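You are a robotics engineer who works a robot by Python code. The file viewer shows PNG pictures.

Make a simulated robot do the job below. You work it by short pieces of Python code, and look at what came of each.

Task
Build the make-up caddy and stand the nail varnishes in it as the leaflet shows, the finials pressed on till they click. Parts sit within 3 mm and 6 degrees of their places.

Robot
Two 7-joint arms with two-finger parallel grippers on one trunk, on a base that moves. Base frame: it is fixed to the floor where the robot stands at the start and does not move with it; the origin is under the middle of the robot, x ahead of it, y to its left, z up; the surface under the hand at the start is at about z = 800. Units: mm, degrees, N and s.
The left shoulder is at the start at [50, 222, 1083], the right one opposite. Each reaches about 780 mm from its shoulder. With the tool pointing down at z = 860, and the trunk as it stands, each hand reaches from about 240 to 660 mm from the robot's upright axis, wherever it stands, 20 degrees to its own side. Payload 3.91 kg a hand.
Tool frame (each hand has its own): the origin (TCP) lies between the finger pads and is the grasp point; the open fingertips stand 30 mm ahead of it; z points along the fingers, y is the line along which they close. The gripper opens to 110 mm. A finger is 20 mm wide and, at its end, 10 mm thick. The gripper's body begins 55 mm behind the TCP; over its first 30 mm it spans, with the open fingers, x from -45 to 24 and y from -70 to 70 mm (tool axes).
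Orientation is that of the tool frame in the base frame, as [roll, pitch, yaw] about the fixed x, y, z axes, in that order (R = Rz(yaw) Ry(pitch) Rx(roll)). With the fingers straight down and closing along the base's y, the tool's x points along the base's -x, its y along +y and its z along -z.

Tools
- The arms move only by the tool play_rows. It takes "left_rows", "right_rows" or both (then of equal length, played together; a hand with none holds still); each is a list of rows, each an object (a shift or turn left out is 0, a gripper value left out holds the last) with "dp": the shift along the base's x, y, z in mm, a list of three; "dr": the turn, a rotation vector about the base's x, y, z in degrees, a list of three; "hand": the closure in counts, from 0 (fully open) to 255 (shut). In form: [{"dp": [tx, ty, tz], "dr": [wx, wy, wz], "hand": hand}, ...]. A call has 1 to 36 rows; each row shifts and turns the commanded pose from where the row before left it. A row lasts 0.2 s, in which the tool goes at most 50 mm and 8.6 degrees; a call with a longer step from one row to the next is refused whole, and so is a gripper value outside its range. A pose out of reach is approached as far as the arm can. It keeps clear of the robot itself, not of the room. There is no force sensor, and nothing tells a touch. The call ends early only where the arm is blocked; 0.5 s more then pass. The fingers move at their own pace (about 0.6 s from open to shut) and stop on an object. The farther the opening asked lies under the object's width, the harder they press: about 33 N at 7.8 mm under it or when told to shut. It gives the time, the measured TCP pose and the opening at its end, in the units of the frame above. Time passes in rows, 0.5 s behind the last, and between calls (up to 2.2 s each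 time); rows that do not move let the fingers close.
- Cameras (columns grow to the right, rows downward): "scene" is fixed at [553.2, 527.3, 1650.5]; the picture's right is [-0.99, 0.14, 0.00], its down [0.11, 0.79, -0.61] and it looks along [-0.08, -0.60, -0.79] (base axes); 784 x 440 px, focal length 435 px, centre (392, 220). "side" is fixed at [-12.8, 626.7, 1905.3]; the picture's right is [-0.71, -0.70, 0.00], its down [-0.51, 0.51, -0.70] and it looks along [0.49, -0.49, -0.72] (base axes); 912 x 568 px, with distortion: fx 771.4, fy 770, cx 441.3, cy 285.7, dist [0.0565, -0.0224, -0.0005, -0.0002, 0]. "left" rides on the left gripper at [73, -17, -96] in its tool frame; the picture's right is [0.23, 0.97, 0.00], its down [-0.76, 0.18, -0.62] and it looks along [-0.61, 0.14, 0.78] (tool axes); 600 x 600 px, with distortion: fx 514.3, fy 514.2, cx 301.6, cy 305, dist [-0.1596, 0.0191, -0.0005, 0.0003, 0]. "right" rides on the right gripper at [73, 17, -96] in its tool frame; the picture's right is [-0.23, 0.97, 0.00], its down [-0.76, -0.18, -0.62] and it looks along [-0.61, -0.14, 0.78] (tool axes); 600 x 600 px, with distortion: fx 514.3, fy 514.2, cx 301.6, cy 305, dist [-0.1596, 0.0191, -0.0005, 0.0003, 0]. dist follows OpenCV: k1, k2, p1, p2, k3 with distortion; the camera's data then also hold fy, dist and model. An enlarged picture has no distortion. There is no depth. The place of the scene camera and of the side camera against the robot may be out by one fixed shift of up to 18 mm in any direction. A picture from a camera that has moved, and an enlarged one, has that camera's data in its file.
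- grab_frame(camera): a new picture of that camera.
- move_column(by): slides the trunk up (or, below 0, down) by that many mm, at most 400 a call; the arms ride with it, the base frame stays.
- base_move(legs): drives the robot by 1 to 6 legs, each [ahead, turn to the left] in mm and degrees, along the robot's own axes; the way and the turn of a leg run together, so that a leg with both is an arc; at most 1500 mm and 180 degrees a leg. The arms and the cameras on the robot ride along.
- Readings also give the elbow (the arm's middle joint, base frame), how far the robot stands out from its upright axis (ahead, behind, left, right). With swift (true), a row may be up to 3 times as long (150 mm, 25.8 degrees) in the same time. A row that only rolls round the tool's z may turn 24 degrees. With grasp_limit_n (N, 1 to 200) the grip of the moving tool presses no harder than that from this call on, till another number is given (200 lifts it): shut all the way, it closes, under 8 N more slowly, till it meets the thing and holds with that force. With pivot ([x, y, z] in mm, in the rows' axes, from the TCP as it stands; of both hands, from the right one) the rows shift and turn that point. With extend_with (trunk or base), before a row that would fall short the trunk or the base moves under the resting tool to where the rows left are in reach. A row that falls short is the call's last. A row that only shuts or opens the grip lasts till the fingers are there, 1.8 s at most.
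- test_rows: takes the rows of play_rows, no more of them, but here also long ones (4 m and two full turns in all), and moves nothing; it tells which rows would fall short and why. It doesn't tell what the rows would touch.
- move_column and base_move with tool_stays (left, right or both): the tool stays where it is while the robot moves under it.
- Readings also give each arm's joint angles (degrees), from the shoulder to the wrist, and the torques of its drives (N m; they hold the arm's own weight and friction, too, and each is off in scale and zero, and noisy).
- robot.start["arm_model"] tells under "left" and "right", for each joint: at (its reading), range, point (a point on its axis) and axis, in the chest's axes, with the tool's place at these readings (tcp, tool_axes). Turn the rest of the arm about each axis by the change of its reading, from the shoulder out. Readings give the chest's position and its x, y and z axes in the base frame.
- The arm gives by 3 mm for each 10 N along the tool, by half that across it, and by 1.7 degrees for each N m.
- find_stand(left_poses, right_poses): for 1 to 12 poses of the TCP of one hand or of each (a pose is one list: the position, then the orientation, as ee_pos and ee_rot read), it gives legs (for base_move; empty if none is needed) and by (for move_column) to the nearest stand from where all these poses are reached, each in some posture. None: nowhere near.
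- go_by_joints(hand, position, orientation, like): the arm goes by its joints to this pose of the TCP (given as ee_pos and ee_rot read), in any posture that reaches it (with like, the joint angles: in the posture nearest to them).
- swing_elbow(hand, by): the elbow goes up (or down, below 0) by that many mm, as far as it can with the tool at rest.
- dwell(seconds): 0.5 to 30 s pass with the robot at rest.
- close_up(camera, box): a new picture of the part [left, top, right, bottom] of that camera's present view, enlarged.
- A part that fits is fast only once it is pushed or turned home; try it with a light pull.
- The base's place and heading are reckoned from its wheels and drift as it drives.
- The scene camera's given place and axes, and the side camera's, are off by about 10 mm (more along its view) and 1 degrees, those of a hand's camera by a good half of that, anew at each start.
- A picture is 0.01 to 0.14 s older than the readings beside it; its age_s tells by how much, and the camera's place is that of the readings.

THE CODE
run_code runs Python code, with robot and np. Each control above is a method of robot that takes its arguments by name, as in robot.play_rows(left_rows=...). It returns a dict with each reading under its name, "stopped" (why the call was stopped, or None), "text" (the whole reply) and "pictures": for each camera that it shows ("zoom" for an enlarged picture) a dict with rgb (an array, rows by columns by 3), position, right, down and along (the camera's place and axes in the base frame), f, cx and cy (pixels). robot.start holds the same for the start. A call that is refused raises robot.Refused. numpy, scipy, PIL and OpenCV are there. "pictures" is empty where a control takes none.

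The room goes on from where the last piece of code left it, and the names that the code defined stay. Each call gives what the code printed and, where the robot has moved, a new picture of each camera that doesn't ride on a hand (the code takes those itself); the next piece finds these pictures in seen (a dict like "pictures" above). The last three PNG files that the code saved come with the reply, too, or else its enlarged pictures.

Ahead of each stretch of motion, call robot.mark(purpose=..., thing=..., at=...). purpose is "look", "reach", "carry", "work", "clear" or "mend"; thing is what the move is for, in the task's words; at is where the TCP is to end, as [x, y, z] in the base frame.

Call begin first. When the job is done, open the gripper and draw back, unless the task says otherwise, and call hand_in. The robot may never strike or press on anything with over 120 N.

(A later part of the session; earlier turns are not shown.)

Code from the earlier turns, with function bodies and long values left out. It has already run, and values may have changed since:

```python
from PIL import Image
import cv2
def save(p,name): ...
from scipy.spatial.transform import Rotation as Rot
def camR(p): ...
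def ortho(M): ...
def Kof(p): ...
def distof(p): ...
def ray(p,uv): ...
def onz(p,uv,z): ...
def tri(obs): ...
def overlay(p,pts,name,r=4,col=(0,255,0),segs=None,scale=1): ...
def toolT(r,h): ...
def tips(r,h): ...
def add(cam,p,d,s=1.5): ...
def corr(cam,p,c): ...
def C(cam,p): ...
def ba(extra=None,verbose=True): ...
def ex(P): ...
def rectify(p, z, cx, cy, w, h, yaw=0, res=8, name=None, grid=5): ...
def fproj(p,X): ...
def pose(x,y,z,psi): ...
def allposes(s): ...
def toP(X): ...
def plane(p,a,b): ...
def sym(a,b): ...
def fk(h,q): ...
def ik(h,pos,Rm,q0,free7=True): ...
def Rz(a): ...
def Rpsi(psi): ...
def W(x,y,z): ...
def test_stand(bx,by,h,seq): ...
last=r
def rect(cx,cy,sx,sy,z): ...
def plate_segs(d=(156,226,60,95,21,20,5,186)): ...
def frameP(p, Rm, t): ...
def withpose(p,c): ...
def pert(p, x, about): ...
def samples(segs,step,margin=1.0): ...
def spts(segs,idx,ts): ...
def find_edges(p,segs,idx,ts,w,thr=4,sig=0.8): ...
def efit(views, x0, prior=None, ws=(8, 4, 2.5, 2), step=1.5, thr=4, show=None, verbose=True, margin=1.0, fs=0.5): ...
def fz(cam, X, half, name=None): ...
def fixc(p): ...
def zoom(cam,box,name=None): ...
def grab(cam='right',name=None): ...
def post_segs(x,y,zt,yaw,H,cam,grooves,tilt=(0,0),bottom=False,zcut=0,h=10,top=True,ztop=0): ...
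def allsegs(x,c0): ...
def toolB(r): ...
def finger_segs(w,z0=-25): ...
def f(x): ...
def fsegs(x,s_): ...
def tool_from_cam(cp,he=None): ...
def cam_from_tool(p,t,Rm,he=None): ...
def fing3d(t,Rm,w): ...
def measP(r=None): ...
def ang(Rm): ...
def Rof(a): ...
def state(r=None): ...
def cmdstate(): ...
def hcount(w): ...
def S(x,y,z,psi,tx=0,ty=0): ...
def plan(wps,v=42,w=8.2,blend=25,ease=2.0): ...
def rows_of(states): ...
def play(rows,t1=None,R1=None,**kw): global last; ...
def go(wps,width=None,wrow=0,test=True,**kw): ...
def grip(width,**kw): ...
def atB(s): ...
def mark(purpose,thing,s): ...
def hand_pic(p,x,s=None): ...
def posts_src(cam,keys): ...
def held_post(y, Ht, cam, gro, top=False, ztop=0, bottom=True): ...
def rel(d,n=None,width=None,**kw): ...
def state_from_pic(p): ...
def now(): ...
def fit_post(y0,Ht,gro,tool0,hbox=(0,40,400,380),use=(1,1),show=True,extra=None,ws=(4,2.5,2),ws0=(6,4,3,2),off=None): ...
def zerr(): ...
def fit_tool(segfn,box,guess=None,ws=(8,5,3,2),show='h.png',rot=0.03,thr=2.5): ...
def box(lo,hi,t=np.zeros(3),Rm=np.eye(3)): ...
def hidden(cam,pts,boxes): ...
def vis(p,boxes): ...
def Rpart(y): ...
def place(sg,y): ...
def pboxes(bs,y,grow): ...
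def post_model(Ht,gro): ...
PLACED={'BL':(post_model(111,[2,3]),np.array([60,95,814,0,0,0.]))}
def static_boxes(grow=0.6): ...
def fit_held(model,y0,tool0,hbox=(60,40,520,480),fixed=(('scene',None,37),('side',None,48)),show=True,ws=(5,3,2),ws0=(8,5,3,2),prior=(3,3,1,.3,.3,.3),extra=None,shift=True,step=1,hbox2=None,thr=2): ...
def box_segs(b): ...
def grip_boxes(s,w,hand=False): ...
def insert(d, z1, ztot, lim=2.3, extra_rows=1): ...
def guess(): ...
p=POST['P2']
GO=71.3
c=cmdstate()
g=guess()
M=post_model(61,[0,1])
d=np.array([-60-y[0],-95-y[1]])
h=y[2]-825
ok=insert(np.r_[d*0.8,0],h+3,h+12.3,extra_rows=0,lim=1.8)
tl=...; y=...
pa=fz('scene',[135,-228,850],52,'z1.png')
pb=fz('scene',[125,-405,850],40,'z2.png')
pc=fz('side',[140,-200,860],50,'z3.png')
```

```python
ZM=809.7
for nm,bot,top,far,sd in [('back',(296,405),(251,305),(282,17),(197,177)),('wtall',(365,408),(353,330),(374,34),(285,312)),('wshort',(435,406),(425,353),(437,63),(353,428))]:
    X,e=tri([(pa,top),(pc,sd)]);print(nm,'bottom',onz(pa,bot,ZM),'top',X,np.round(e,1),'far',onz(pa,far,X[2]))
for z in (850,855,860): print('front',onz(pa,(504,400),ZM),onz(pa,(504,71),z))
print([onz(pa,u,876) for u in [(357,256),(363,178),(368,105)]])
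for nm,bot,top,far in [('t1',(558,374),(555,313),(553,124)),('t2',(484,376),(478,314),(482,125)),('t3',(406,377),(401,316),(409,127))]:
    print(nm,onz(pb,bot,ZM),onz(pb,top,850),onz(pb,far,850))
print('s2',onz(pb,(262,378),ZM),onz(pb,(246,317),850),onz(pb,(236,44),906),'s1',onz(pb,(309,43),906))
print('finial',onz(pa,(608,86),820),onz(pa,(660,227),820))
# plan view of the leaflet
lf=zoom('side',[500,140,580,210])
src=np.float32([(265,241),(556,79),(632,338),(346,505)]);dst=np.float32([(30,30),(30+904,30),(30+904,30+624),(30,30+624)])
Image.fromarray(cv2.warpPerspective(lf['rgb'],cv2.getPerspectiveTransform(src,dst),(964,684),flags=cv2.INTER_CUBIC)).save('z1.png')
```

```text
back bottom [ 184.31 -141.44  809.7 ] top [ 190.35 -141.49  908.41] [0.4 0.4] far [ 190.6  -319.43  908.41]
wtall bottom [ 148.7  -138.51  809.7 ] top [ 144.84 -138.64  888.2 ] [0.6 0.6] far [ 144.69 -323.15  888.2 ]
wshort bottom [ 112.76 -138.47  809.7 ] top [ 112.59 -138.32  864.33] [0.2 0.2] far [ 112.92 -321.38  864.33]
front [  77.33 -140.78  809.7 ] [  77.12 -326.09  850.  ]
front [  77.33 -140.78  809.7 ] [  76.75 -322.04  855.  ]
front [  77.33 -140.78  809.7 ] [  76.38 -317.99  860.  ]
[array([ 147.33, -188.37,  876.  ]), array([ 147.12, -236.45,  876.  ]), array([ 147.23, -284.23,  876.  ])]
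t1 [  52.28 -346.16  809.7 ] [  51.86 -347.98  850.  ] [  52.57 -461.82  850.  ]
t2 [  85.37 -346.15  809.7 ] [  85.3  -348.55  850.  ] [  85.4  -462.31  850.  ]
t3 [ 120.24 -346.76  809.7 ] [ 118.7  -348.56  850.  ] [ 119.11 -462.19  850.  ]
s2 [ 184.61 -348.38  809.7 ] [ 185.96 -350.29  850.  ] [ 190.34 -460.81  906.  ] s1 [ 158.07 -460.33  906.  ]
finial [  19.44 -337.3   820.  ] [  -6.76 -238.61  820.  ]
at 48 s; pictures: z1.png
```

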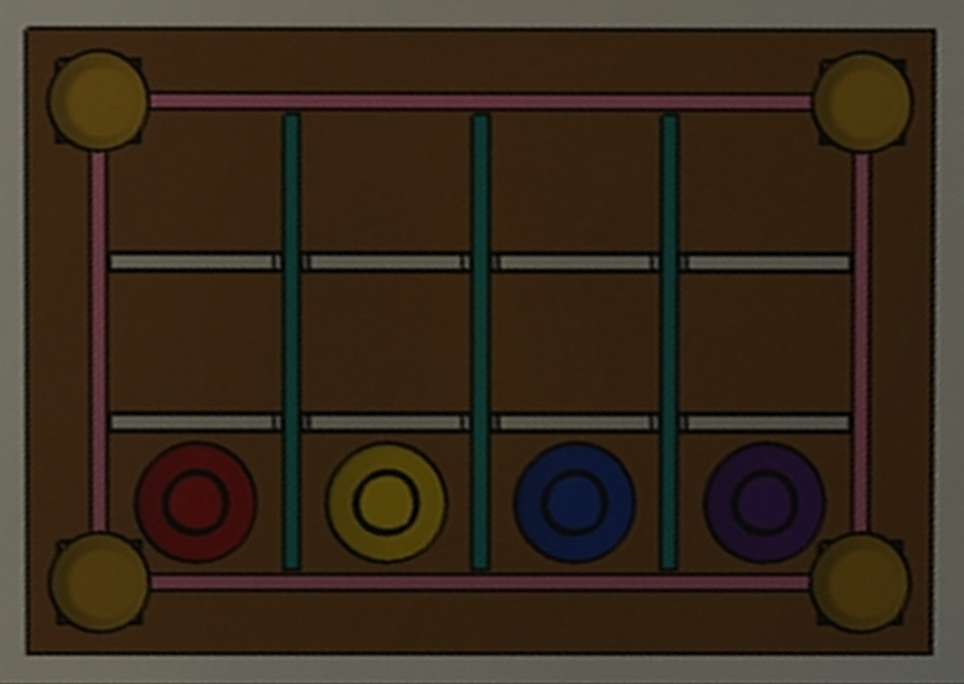

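```python
TH=1.93
def panel_model(poly,boxes=None,skip=()):
    sg=[]
    for i in range(len(poly)):
        a_,b_=poly[i],poly[(i+1)%len(poly)]
        if i in skip: continue
        for s_ in(1,-1): sg.append(([s_*TH,a_[0],a_[1]],[s_*TH,b_[0],b_[1]]))
    for a_ in poly: sg.append(([TH,a_[0],a_[1]],[-TH,a_[0],a_[1]]))
    P_=np.array(poly,float)
    return dict(sg=np.array(sg,float),bx=boxes or [([-TH,P_[:,0].min(),0],[TH,P_[:,0].max(),P_[:,1].max()])])
def white_model(H,L=184.8,floor=30):
    poly=[(-L/2,0),(L/2,0),(L/2,H)];bx=[([-TH,-L/2,0],[TH,L/2,floor])];e=L/2
    for c in(47.5,0,-47.5):
        poly+=[(c+4.5,H),(c+2.5,H-4),(c+2.5,floor),(c-2.5,floor),(c-2.5,H-4),(c-4.5,H)];bx.append(([-TH,c+2.5,0],[TH,e,H]));e=c-2.5
    poly.append((-L/2,H));bx.append(([-TH,-L/2,0],[TH,e,H]))
    return panel_model(poly,bx)
def rect_model(L,H): return panel_model([(-L/2,0),(L/2,0),(L/2,H),(-L/2,H)])
mark('clear','short post',[-60,-95,940]);grip(36)
c=cmdstate();mark('reach','tall white divider',[148.4,-230.8,896])
go([S(c[0],c[1],950,-90),S(20,-205,965,-90),S(147,-230,965,-90),S(147,-230,932,-90)],blend=25,width=22,wrow=4)
H=grab('right','h.png')
```

```text
t 48.8 rows 1 meas [-61.57 -96.35 881.18  -0.     0.3  -89.79] err [-0.11 -1.54 -1.96 -0.    0.3   0.21] w 35.9 stopped None
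   q [102.1, 57.2, -106.7, 132.7, -89.4, 80.8, 5.6] tau [8.21, -1.77, 6.05, -1.59, -0.15, 0.01, 0.18] elbow z 1114.3 chest [97.7, 224.9, 1084.0]
t 51.2 rows 10 meas [ 149.13 -232.6   931.98    0.1     0.2   -89.69] err [ 2.13 -2.6  -0.02  0.1   0.2   0.31] w 22.2 stopped None
   q [106.5, 64.8, -105.1, 87.1, -82.8, 90.3, -47.6] tau [10.4, -3.25, 7.24, -1.75, -0.16, -0.1, 0.26] elbow z 1117.6 chest [97.5, 224.9, 1081.3]
at 51 s; pictures: scene, side, h.png
```

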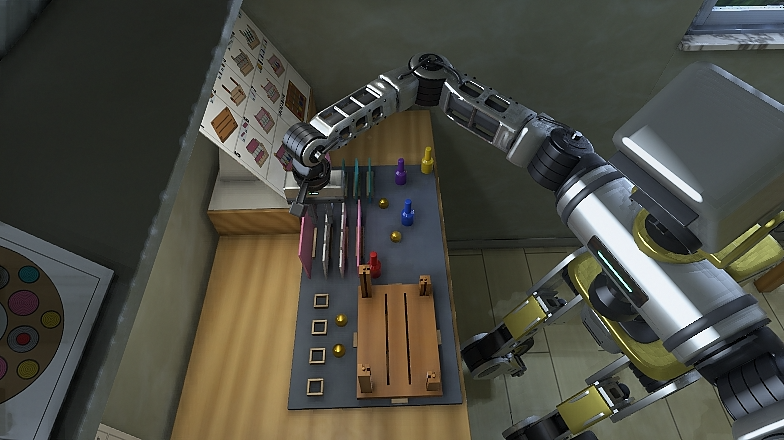

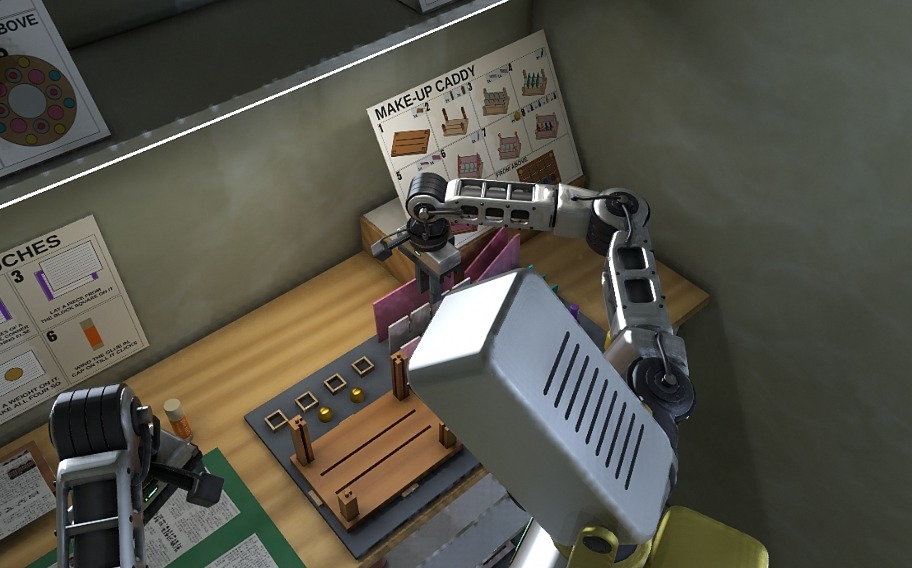

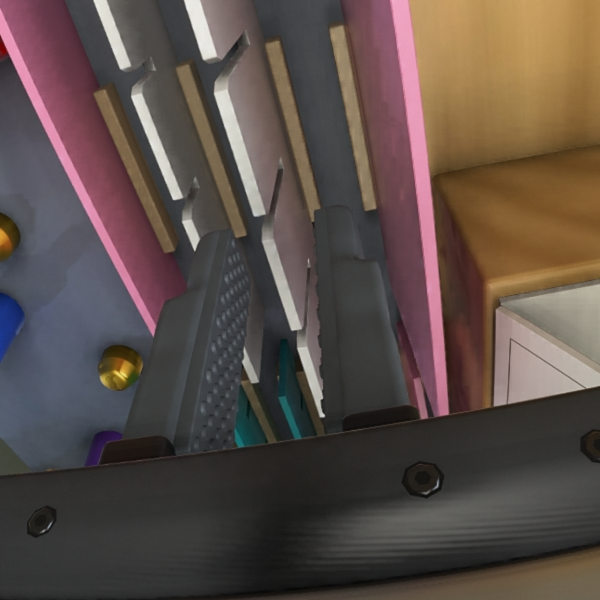

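```python
hz=zoom('right',(0,0,460,440));s0=guess()
# per panel: x,y,lean,yaw,H,L
PP0={'wt':[148.7,-230.8,-2.8,0,78.5,184.8],'ws':[112.7,-230.6,0,0,54.6,184.8],'pb':[184.3,-230.5,3.5,0,98.7,178.6],'pf':[77.3,-230.2,-0.5,0,48.5,178.6]}
def pmodel(k,v,fl=30):
    m=white_model(v[4],v[5],fl) if k[0]=='w' else rect_model(v[5],v[4])
    return m,np.array([v[0],v[1],ZM,0,v[2],v[3]])
def rack_scene(x):
    ms=[pmodel(k,np.array(v)+x[6+6*i:12+6*i],30+x[30]) for i,(k,v) in enumerate(PP0.items())]
    sg=np.concatenate([place(m['sg'],y_) for m,y_ in ms]);bx=[b_ for m,y_ in ms for b_ in pboxes(m['bx'],y_,-0.12)]
    bx+=[box([v[0]-9,-270,800],[v[0]+9,-190,822]) for v in PP0.values()]
    return sg,bx+static_boxes()
def v_hand(x): sg,bx=rack_scene(x);return vis(hand_pic(hz,x[:6],s0),bx+grip_boxes(s0+x[:6],22,True)),sg
def v_fix(p):
    def f(x): sg,bx=rack_scene(x);return vis(p,bx),sg
    return f
x=efit([v_hand,v_fix(pa)],np.zeros(31),prior=[2,2,.5,.03,.03,.03]+[1,1,1,.3,1,.5]*4+[3],ws=(5,3,2),step=2,thr=3,show=['h.png','z1.png'])
print(s0+x[:6],s0+x[:6]-cmdstate());PP={k:np.array(v)+x[6+6*i:12+6*i] for i,(k,v) in enumerate(PP0.items())};print(PP,30+x[30]);tl=s0+x[:6]
```

```text
fit [ 0.32  1.03  1.09  0.13 -0.    0.25  0.21  1.21 -0.27 -0.02  2.27 -0.48  0.2   1.   -0.02 -0.01  0.08 -0.5   0.64 -0.3   0.11  0.06 -0.61  1.05
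 -0.32  0.48  0.42  0.01  1.18  0.16  2.14] | 783/859 0.13 1420/1530 0.13
[ 150.19 -230.02  933.14    0.13   -0.    -89.75] [ 3.19 -0.02  1.14  0.13 -0.    0.25]
{'wt': array([ 148.91, -229.59,   -3.07,   -0.02,   80.77,  184.32]), 'ws': array([ 112.9 , -229.6 ,   -0.02,   -0.01,   54.68,  184.3 ]), 'pb': array([ 184.94, -230.8 ,    3.61,    0.06,   98.09,  179.65]), 'pf': array([  76.98, -229.72,   -0.08,    0.01,   49.68,  178.76])} 32.14462839259263
at 51 s; pictures: h.png, z1.png
```

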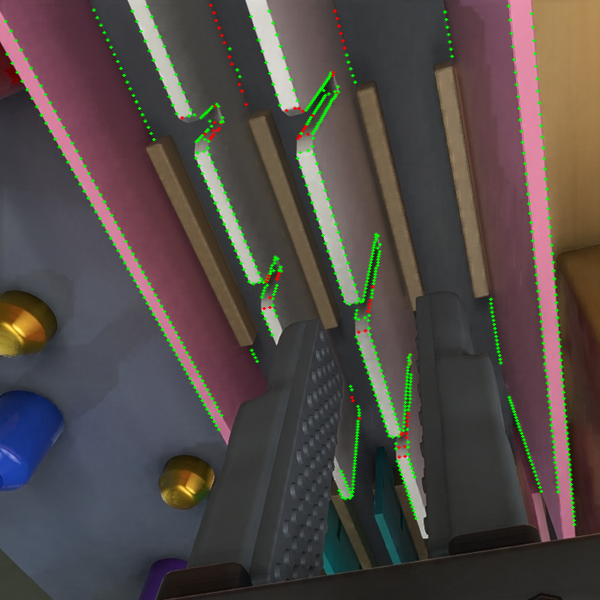

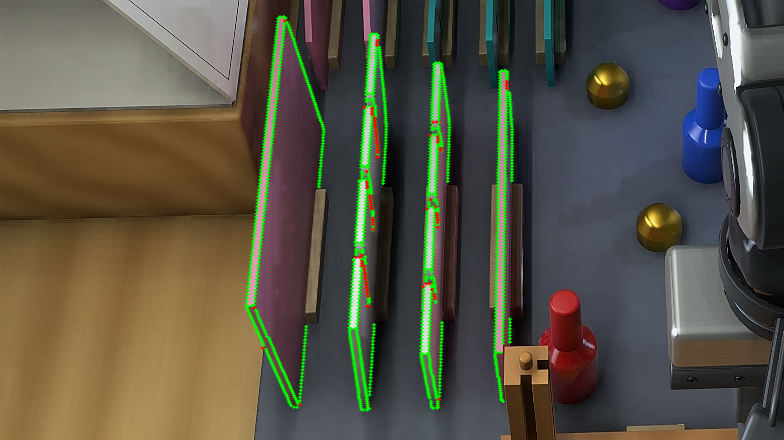

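```python
rel(np.r_[[148.8,-229.7,898]-tl[:3],-0.1,0,-0.1],v=25);grip(0)
print(now())
GO=898-ZM;c=cmdstate();mark('carry','tall white divider',[20,0,819+GO])
go([S(c[0],c[1],992,-90),S(18,-222,992,-90),S(18,-1,975,-90),S(18,-1,825+9+GO,-90)],blend=30)
g=guess();M=white_model(80,184.7,32)
y,tl=fit_held(M,[g[0]-.4,g[1],g[2]-GO,0,0,0],g,hbox=(60,0,560,440),fixed=(('scene',[0,20,20],60),('side',[0,0,20],75)),step=1.5)
```

```text
t 52.3 rows 3 meas [ 146.4  -233.39  894.78   -0.      0.1   -89.79] err [ 0.79 -3.71 -2.08  0.1   0.1   0.31] w 22.2 stopped None
   q [102.2, 65.5, -106.1, 88.5, -84.6, 85.2, -46.8] tau [9.83, -3.18, 7.1, -2.49, -0.02, -0.13, 0.11] elbow z 1104.7 chest [97.6, 224.9, 1081.3]
t 52.8 rows 1 meas [ 147.2  -232.4   894.48    0.1    -0.1   -90.19] err [ 1.59 -2.72 -2.38  0.2  -0.1  -0.09] w 3.3 stopped None
   q [102.2, 65.5, -106.1, 88.5, -84.8, 85.1, -46.3] tau [10.13, -2.57, 6.36, -1.1, 0.28, 0.25, 0.24] elbow z 1104.7 chest [97.8, 224.9, 1081.3]
[ 147.28 -230.78  894.69    0.22   -0.05  -90.25]
t 55.9 rows 13 meas [ 19.57  -2.18 924.18  -0.     0.   -89.89] err [ 1.57 -1.18  1.88 -0.    0.    0.11] w 3.3 stopped None
   q [105.2, 37.4, -103.3, 104.6, -79.2, 83.2, -3.6] tau [12.35, -1.17, 7.24, -2.12, -0.02, -0.04, 0.14] elbow z 1141.0 chest [97.6, 224.8, 1081.4]
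fit [ 0.76 -0.27 -0.19  0.03 -0.01  0.07] | 377/379 0.06
fit [ 21.41  -0.55 838.42   0.19   0.28   0.22   0.92  -0.36  -0.29   0.04   0.08   0.1 ] | 200/223 0.29 340/360 0.35 473/501 0.32 375/378 0.07
part [ 21.41  -0.55 838.42   0.19   0.28   0.22] tool [ 21.92  -0.92 923.19   0.04   0.08 -89.9 ] tool-cmd [3.92 0.08 0.89 0.04 0.08 0.1 ] in tool [ 0.31 -0.39 84.77]
at 56 s; pictures: scene, side, h.png, z1.png, z2.png
```

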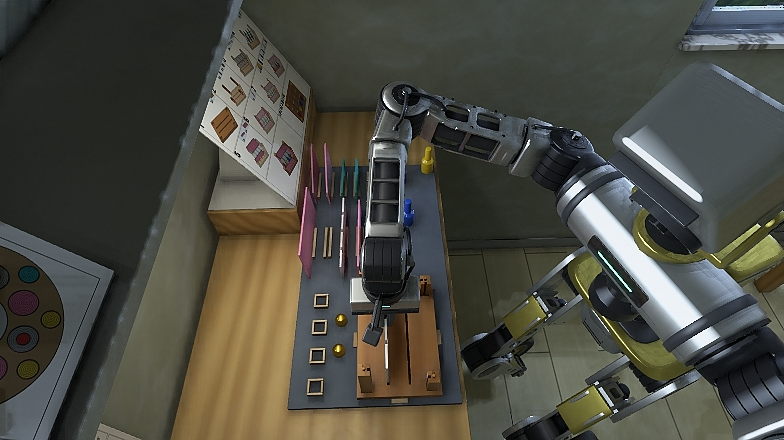

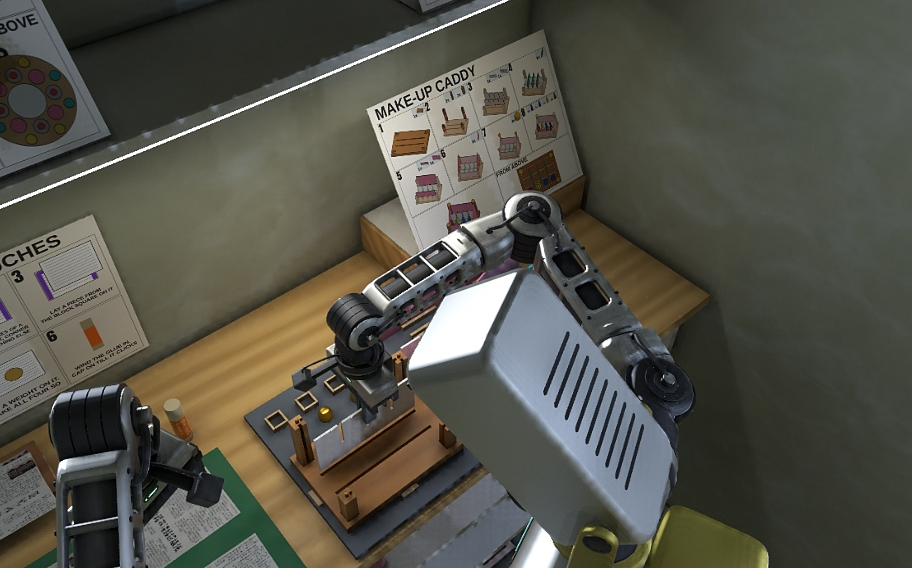

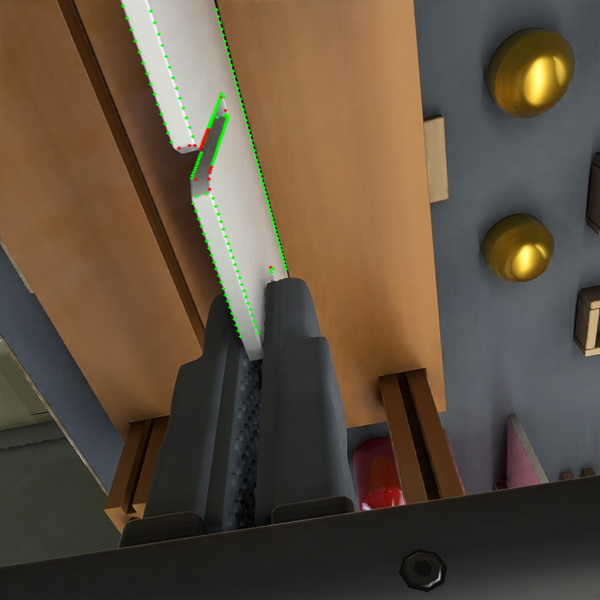

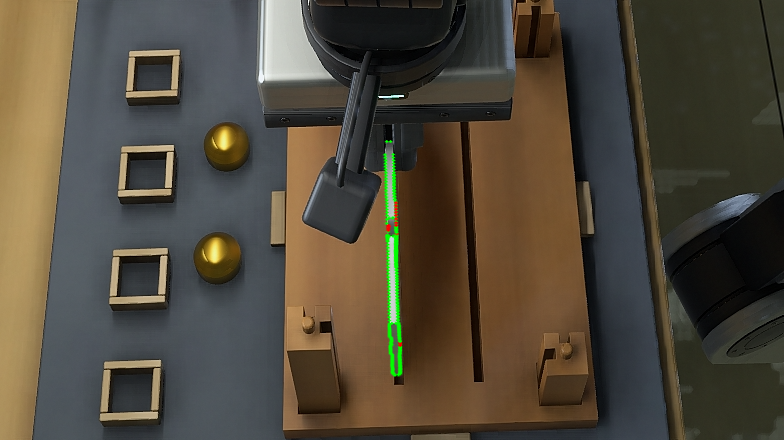

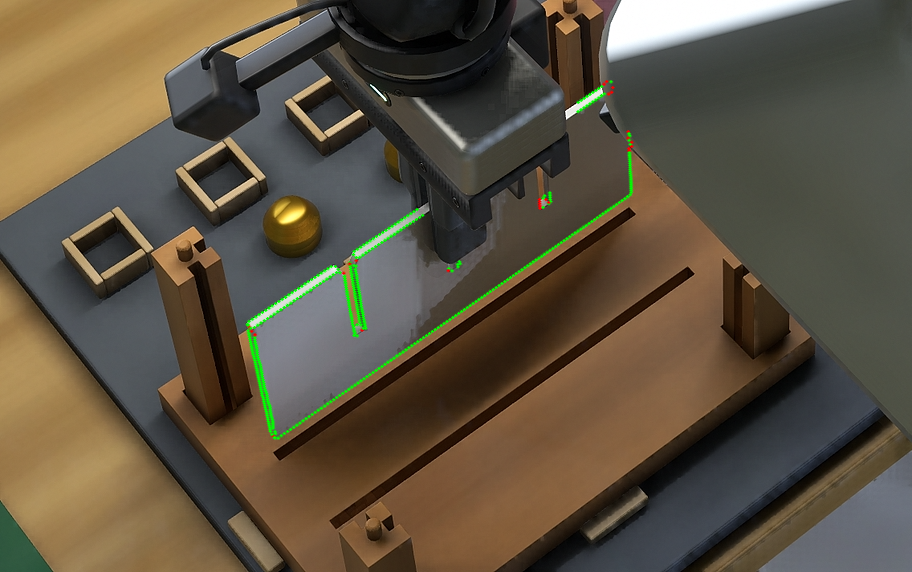

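```python
def corr_to(y,tl,target,gain=1.0,rot=(1,1,1)):
    # tool change that brings the part from pose y to target (6-vector)
    da=(np.array(target[3:])-y[3:])*rot;Rd=Rot.from_rotvec(da,degrees=True).as_matrix()
    tnew=np.array(target[:3])+Rd@(tl[:3]-y[:3]);return np.r_[tnew-tl[:3],da]*np.r_[gain,gain,1,gain,gain,gain]
def step_to(y,tl,target,n=3,rot=(1,1,1),gain=1.0):
    d=corr_to(y,tl,target,gain,rot);c=cmdstate();lat=d.copy();lat[2]=0
    rows,t1,R1=rows_of([c+lat*min(1,(i+1)/max(1,n-2))+np.array([0,0,d[2]*(i+1)/n,0,0,0]) for i in range(n)]);play(rows,t1,R1)
    y2=y.copy();y2[:3]=target[:3];y2[3:]+=d[3:]
    return y2,tl+d
FV=(('scene',[0,20,20],60),('side',[0,0,20],75))
mark('work','tall white divider',[20,0,903])
y,tl=step_to(y,tl,[20,0,828.5,0,0,0],rot=(0.7,0,0.7))
y,tl=fit_held(M,y,tl,hbox=(60,0,560,440),fixed=FV,step=1.5,ws0=(6,4,2),show=False)
```

```text
t 56.8 rows 3 meas [ 18.48  -0.48 913.28  -0.     0.1  -89.89] err [ 1.89 -0.23  0.91  0.13  0.1   0.27] w 3.3 stopped None
   q [104.0, 37.1, -103.9, 105.0, -80.4, 82.1, -3.0] tau [11.5, -1.42, 7.45, -2.28, -0.16, -0.11, 0.16] elbow z 1135.2 chest [97.6, 224.9, 1081.4]
fit [-0.41  0.41 -1.25  0.13 -0.01  0.15] | 389/390 0.07
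fit [ 19.67   0.5  827.05   0.22   0.27   0.2   -0.28   0.28  -1.32   0.15   0.07   0.18] | 204/228 0.27 359/366 0.21 473/513 0.44 395/397 0.09
part [ 19.67   0.5  827.05   0.22   0.27   0.2 ] tool [ 20.23   0.11 911.94   0.05   0.15 -89.88] tool-cmd [ 3.64  0.36 -0.43  0.19  0.15  0.28] in tool [ 0.32 -0.33 84.9 ]
at 57 s; pictures: scene, side, 226_zoom.png, 227_zoom.png, 228_zoom.png
```

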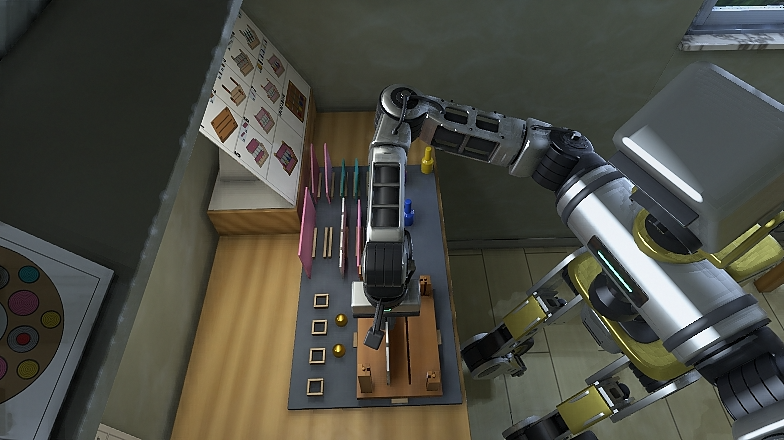

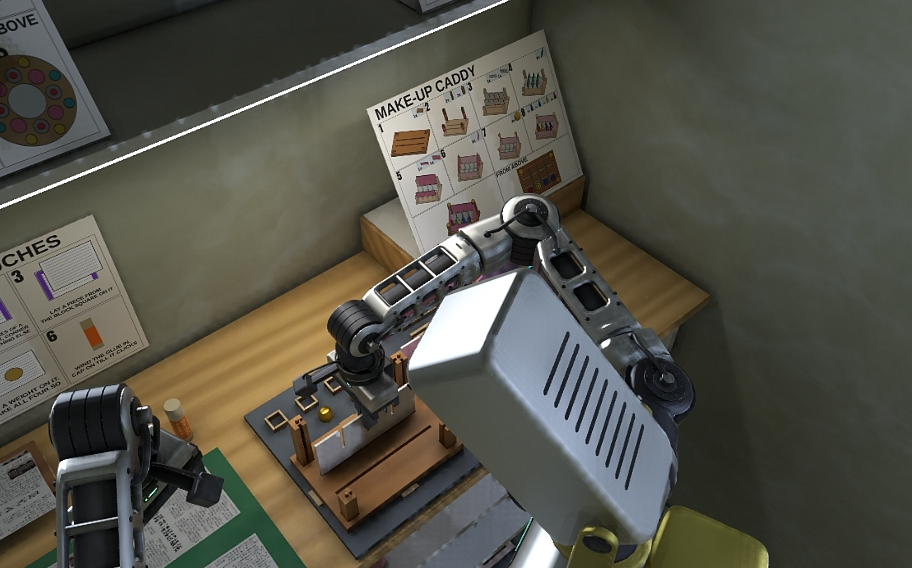

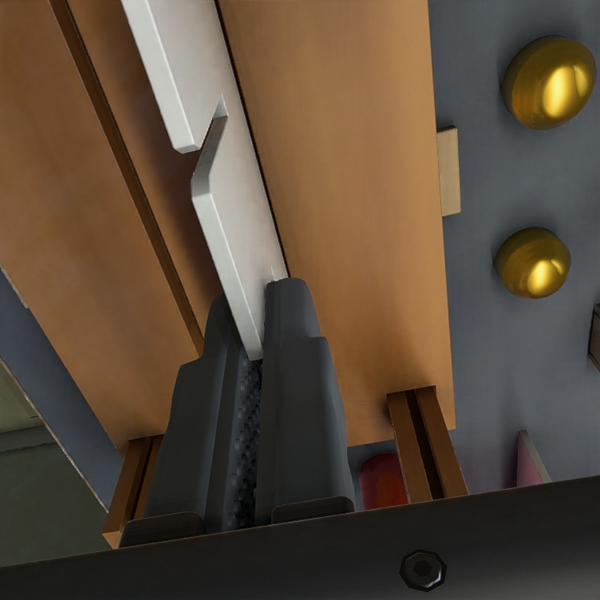

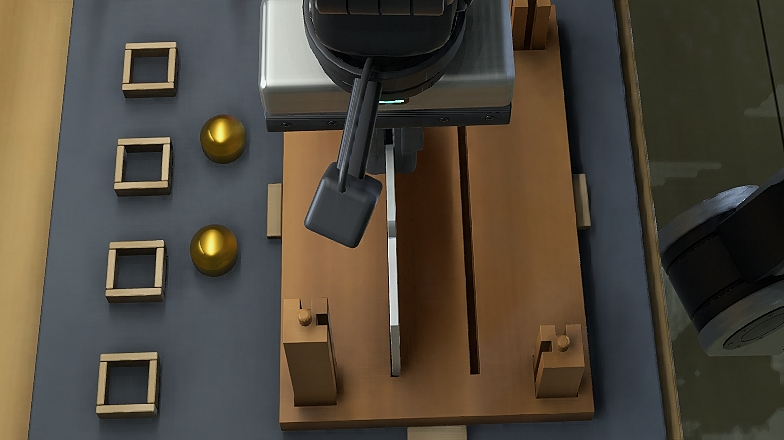

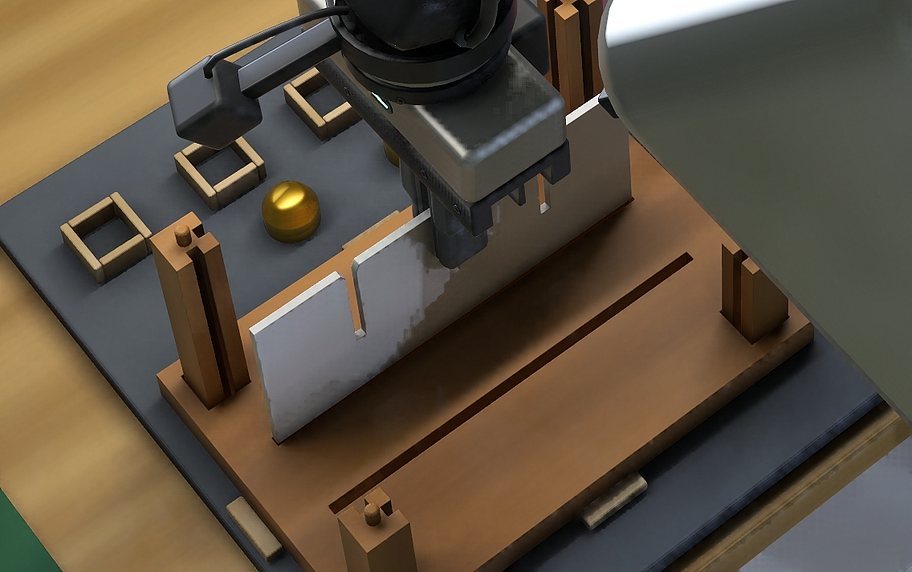

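```python
h=y[2]-825
ok=insert([0.15,-0.4,0,0,0,-0.1],h+3,h+3,extra_rows=0,lim=1.8)
g=tl+[.15,-.4,-h-(3 if ok else 0),0,0,0];yy=y+(g-tl)
y,tl=fit_held(M,yy,g,hbox=(60,0,560,440),fixed=FV,step=1.5,ws0=(6,4,2),show=False)
```

```text
t 57.7 rows 3 meas [ 19.14  -2.83 908.08   0.     0.1  -90.29] err [ 2.39 -2.17  0.75  0.13  0.1  -0.03] w 3.3 stopped None
   q [103.5, 37.2, -104.2, 105.2, -81.0, 81.6, -2.5] tau [11.08, -1.45, 6.88, -2.22, -0.01, -0.09, 0.3] elbow z 1132.8 chest [97.7, 224.9, 1081.4]
held back by -0.56
fit [-0.12 -0.47  0.46 -0.02 -0.19 -0.4 ] | 360/363 0.08
fit [ 20.06  -0.62 823.09   0.04   0.08  -0.06  -0.15  -0.62   0.48   0.02  -0.21  -0.39] | 150/174 0.18 276/296 0.24 348/376 0.32 360/363 0.10
part [ 20.06  -0.62 823.09   0.04   0.08  -0.06] tool [ 20.23  -0.92 907.37   0.07  -0.05 -90.27] tool-cmd [ 3.49 -0.27  0.04  0.2  -0.05 -0.01] in tool [ 0.2  -0.25 84.28]
at 58 s; pictures: scene, side, 233_zoom.png, 234_zoom.png, 235_zoom.png
```

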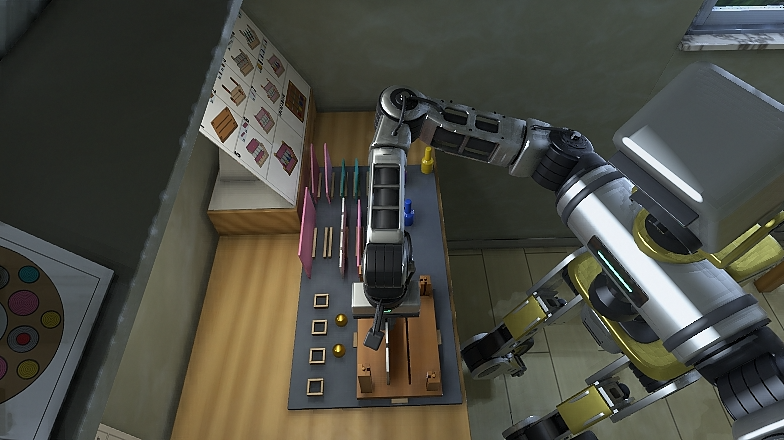

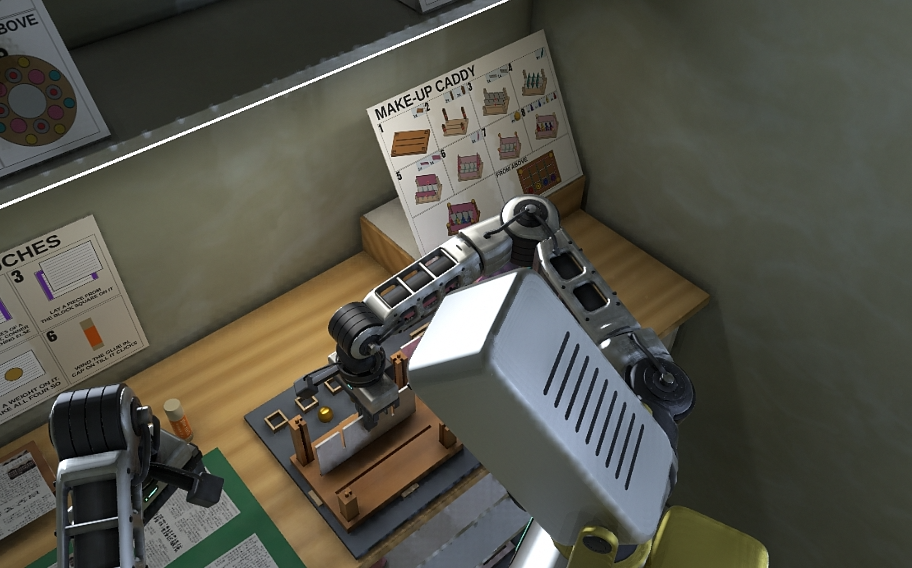

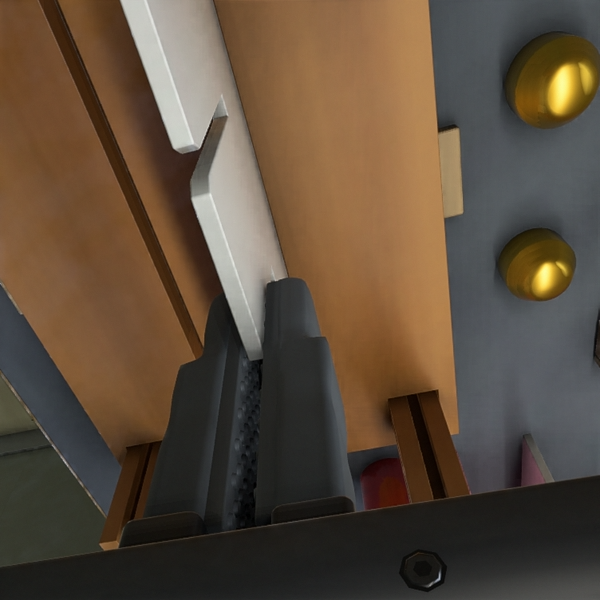

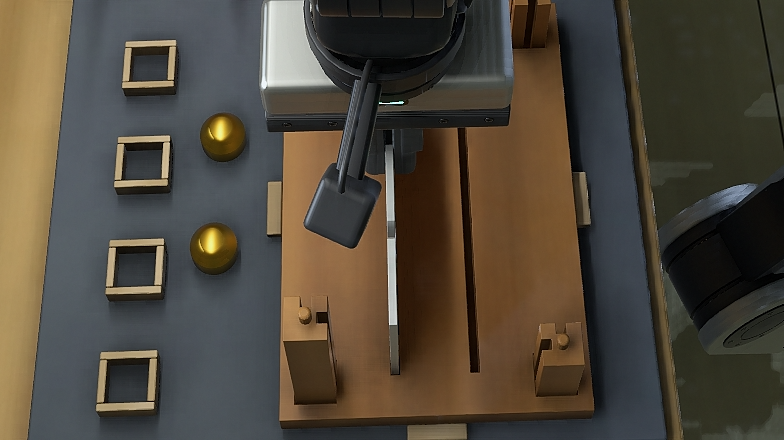

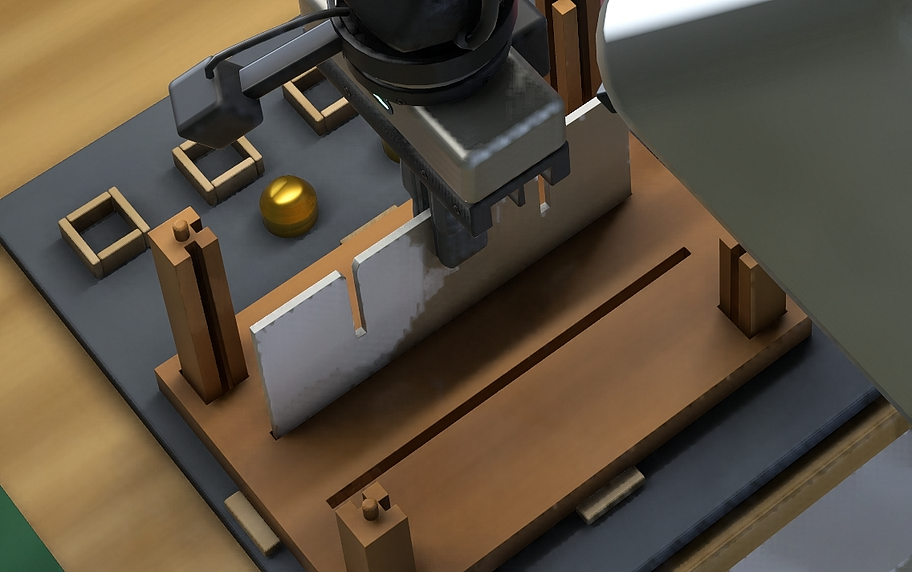

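```python
e0=zerr();rel([0,0.4,-10.3],n=3);e=zerr()-e0;print(e)
g=tl+[0,.4,-10.3+e,0,0,0];yy=y+(g-tl)
y,tl=fit_held(M,yy,g,hbox=(60,0,560,440),fixed=FV,step=1.5,ws0=(6,4,2),show=True)
```

```text
t 58.6 rows 3 meas [ 18.81  -1.66 898.88   0.2   -0.2  -90.19] err [ 2.07 -1.4   1.85  0.33 -0.2   0.07] w 3.5 stopped None
   q [102.7, 37.2, -104.6, 105.5, -82.2, 80.7, -2.1] tau [9.04, -2.78, 5.71, -1.72, 0.3, -0.3, 0.32] elbow z 1133.1 chest [97.2, 224.8, 1081.5]
2.1372537022202778
fit [-1.01  0.5   0.33 -0.   -0.4   0.04] | 400/407 0.13
fit [ 19.82  -0.04 815.06   0.19  -0.29   0.09  -0.74   0.01   0.28   0.11  -0.25   0.04] | 150/172 0.21 277/281 0.17 340/366 0.32 351/356 0.10
part [ 19.82  -0.04 815.06   0.19  -0.29   0.09] tool [ 19.49  -0.51 899.49   0.18  -0.31 -90.22] tool-cmd [ 2.75 -0.26  2.46  0.32 -0.31  0.03] in tool [ 0.2  -0.12 84.43]
at 59 s; pictures: scene, side, h.png, z1.png, z2.png
```

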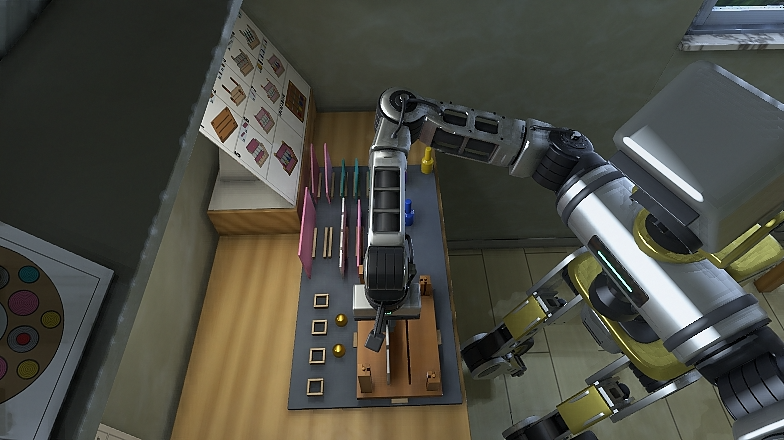

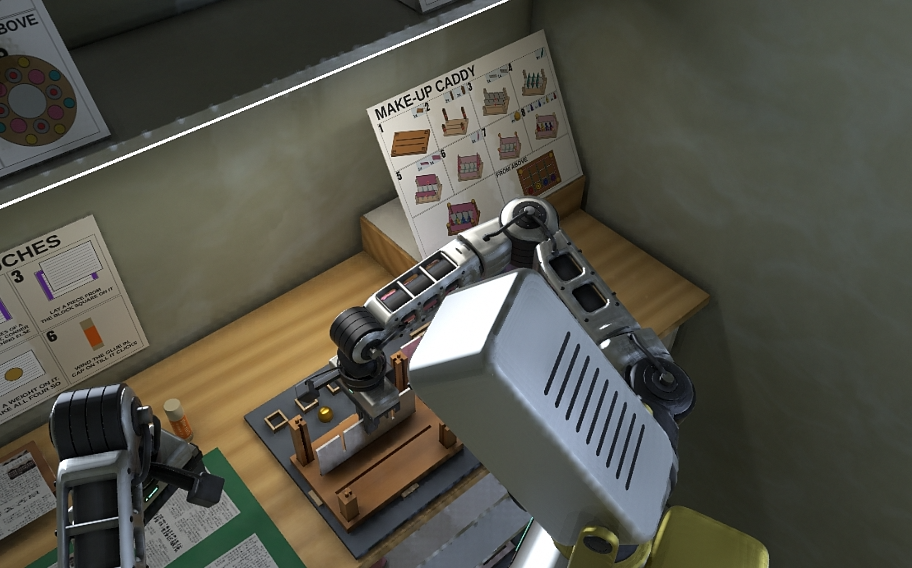

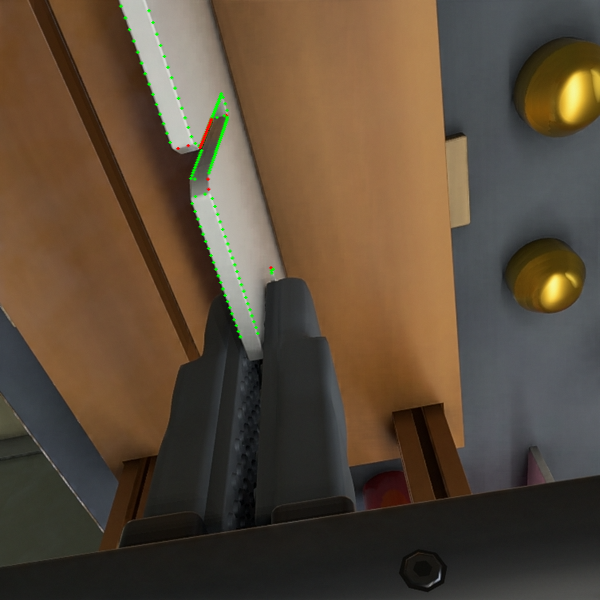

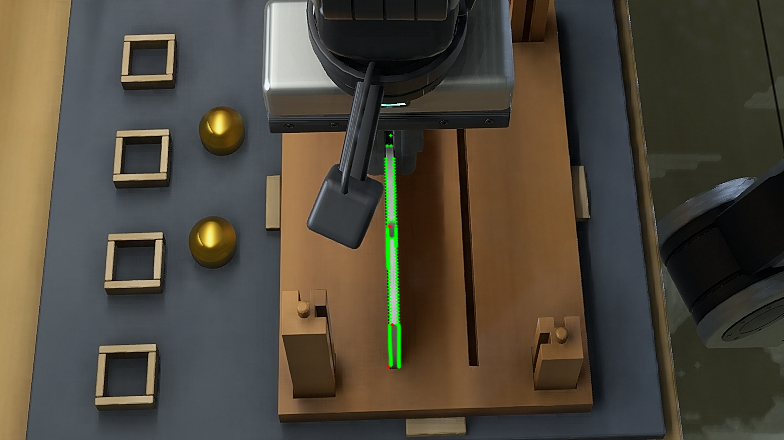

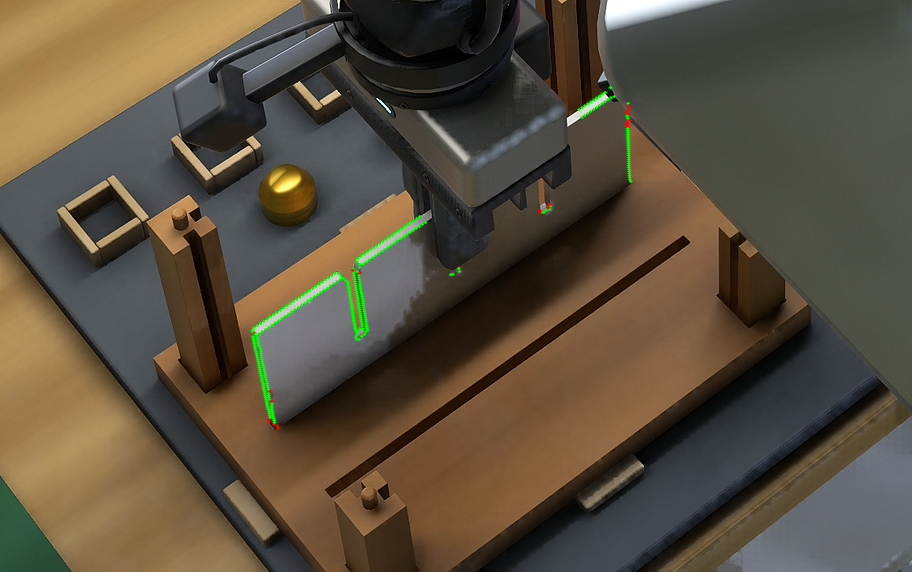

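```python
PLACED['wt']=(M,np.array([20,0,815,0,0,0.]))
mark('clear','tall white divider',[20,0,975]);grip(18)
c=cmdstate();mark('reach','short white divider',[112.9,-229.6,873])
go([S(c[0],c[1],978,-90),S(110,-229,978,-90),S(110,-229,906,-90)],blend=25)
del PP0['wt']
def fit_rack(keys,box_=(0,0,460,440),show=('h.png',)):
    s0=guess();hz=zoom('right',box_);ms=[pmodel(k,PP[k],32) for k in keys]
    sg=np.concatenate([place(m['sg'],y_) for m,y_ in ms]);bx=[b_ for m,y_ in ms for b_ in pboxes(m['bx'],y_,-0.12)]+[box([PP[k][0]-9,-270,800],[PP[k][0]+9,-190,822]) for k in keys]+static_boxes()
    x=efit([lambda x:(vis(hand_pic(hz,x,s0),bx+grip_boxes(s0+x,last['right_width'],True)),sg)],np.zeros(6),prior=[2,2,1,.03,.03,.03],ws=(8,5,3,2),step=1.5,thr=3,show=list(show))
    tl=s0+x;print('tool',tl,'tool-cmd',tl-cmdstate());return tl
tl=fit_rack(['ws','pb','pf'])
a=fz('scene',[20,30,850],55,'z1.png')
```

```text
t 59.2 rows 1 meas [ 17.83  -1.86 896.28   0.1    0.3  -90.19] err [ 1.08 -1.61 -0.75  0.23  0.3   0.07] w 18.4 stopped None
   q [102.2, 37.2, -104.7, 105.3, -82.1, 80.5, -2.3] tau [11.34, -1.17, 7.4, -2.66, 0.05, -0.04, 0.13] elbow z 1130.1 chest [97.5, 224.9, 1081.3]
t 62.1 rows 11 meas [ 110.97 -229.34  905.28    0.1     0.3   -90.19] err [ 0.97 -0.34 -0.72  0.1   0.3  -0.19] w 18.4 stopped None
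   q [103.1, 70.1, -104.6, 98.4, -85.7, 87.2, -40.9] tau [9.55, -3.64, 7.23, -2.03, -0.07, -0.06, 0.24] elbow z 1107.2 chest [97.8, 224.7, 1083.2]
fit [ 0.32  1.36  0.74 -0.    0.1  -0.19] | 390/413 0.11
tool [ 112.2  -226.57  906.61   -0.      0.1   -90.19] tool-cmd [ 2.2   2.43  0.61 -0.    0.1  -0.19]
at 62 s; pictures: scene, side, h.png, z1.png
```

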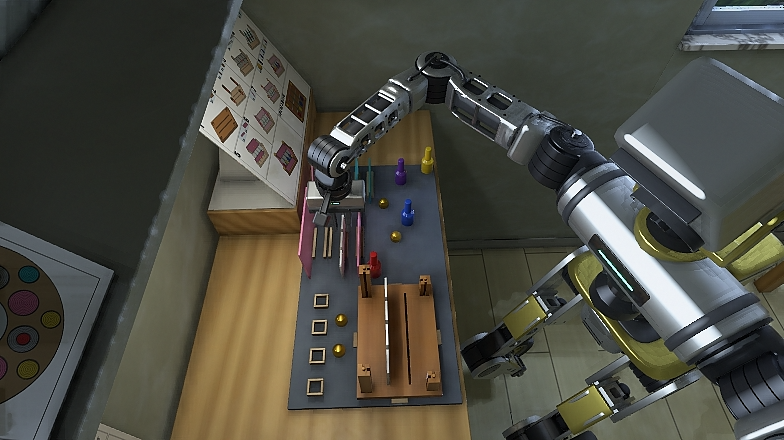

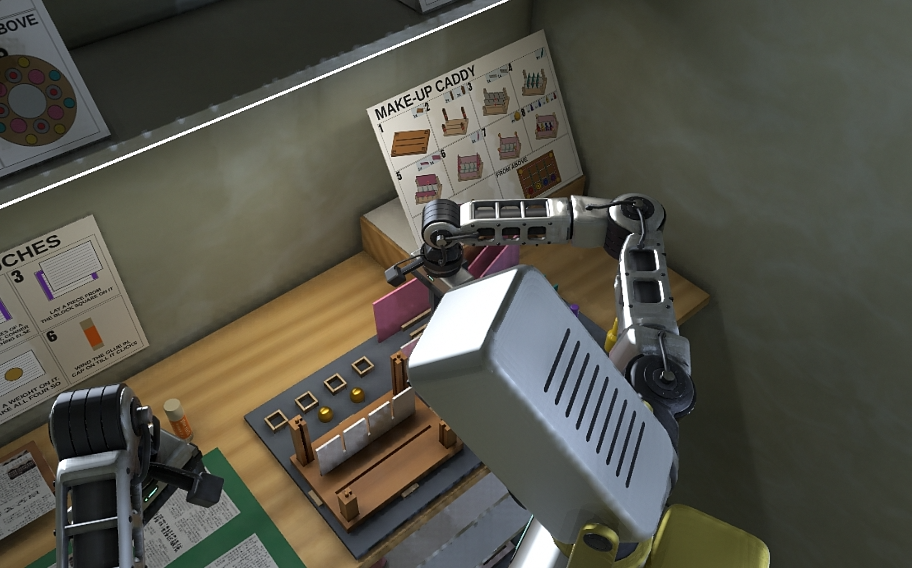

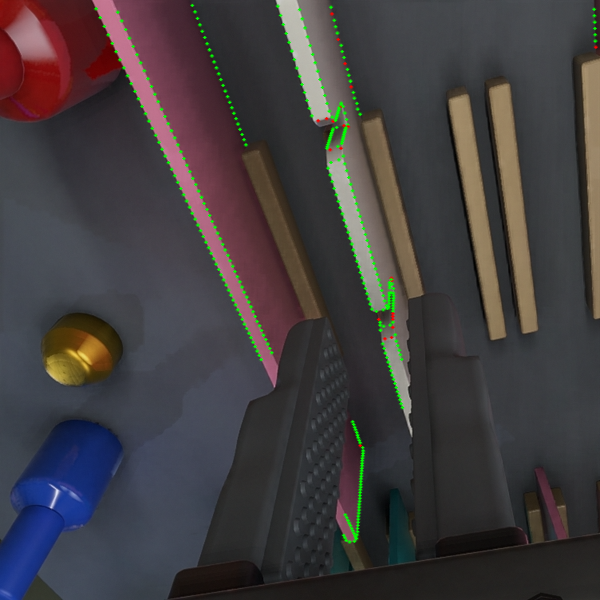

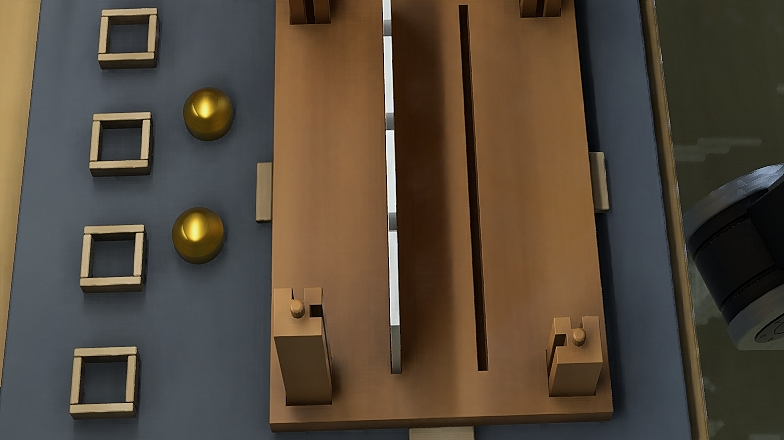

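```python
rel(np.r_[[112.9,-229.6,875.5]-tl[:3]],v=25);grip(0)
gz=(state()+now())[2]/2+0.3
GO=gz-ZM;c=cmdstate();mark('carry','short white divider',[-20,0,815+GO])
go([S(c[0],c[1],970,-90),S(-22.5,-222,970,-90),S(-22.5,-1,935,-90),S(-22.5,-1,825+9+GO,-90)],blend=30)
g=guess();M=white_model(55,184.7,32)
y,tl=fit_held(M,[g[0]-.4,g[1],g[2]-GO,0,0,0],g,hbox=(60,0,560,440),fixed=FV,step=1.5)
```

```text
t 63.0 rows 3 meas [ 112.26 -232.02  873.98    0.1     0.3   -90.19] err [ 1.56  0.02 -0.91  0.1   0.3  -0.19] w 18.4 stopped None
   q [99.3, 70.3, -105.7, 98.0, -87.5, 82.8, -41.4] tau [9.35, -2.37, 6.94, -1.67, -0.08, -0.07, 0.16] elbow z 1099.0 chest [97.8, 224.7, 1083.1]
t 63.8 rows 1 meas [ 111.75 -231.97  874.18    0.1    -0.1   -89.79] err [ 1.06  0.06 -0.71  0.1  -0.1   0.21] w 3.1 stopped None
   q [99.3, 70.5, -105.7, 98.5, -88.0, 82.6, -41.4] tau [8.66, -3.11, 6.92, -1.95, 0.06, 0.1, 0.13] elbow z 1099.4 chest [97.8, 224.7, 1083.1]
t 66.7 rows 13 meas [-20.58  -2.95 900.08   0.1   -0.1  -89.79] err [ 1.92 -1.95  0.93  0.1  -0.1   0.21] w 3.1 stopped None
   q [103.7, 37.4, -104.8, 113.5, -82.6, 79.9, 5.3] tau [10.63, -0.84, 6.9, -2.18, -0.15, -0.08, 0.16] elbow z 1137.2 chest [97.2, 225.5, 1082.1]
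fit [ 0.29  0.82 -1.01  0.11 -0.06  0.11] | 276/277 0.06
fit [-20.04   0.12 833.4    0.33   0.2    0.16   0.21   0.86  -1.03   0.11  -0.1    0.13] | 157/167 0.20 199/218 0.14 377/392 0.26 276/277 0.07
part [-20.04   0.12 833.4    0.33   0.2    0.16] tool [-19.73  -0.47 899.12   0.11  -0.1  -89.87] tool-cmd [ 2.77  0.53 -0.03  0.11 -0.1   0.13] in tool [ 0.46 -0.43 65.73]
at 67 s; pictures: scene, side, h.png, z1.png, z2.png
```

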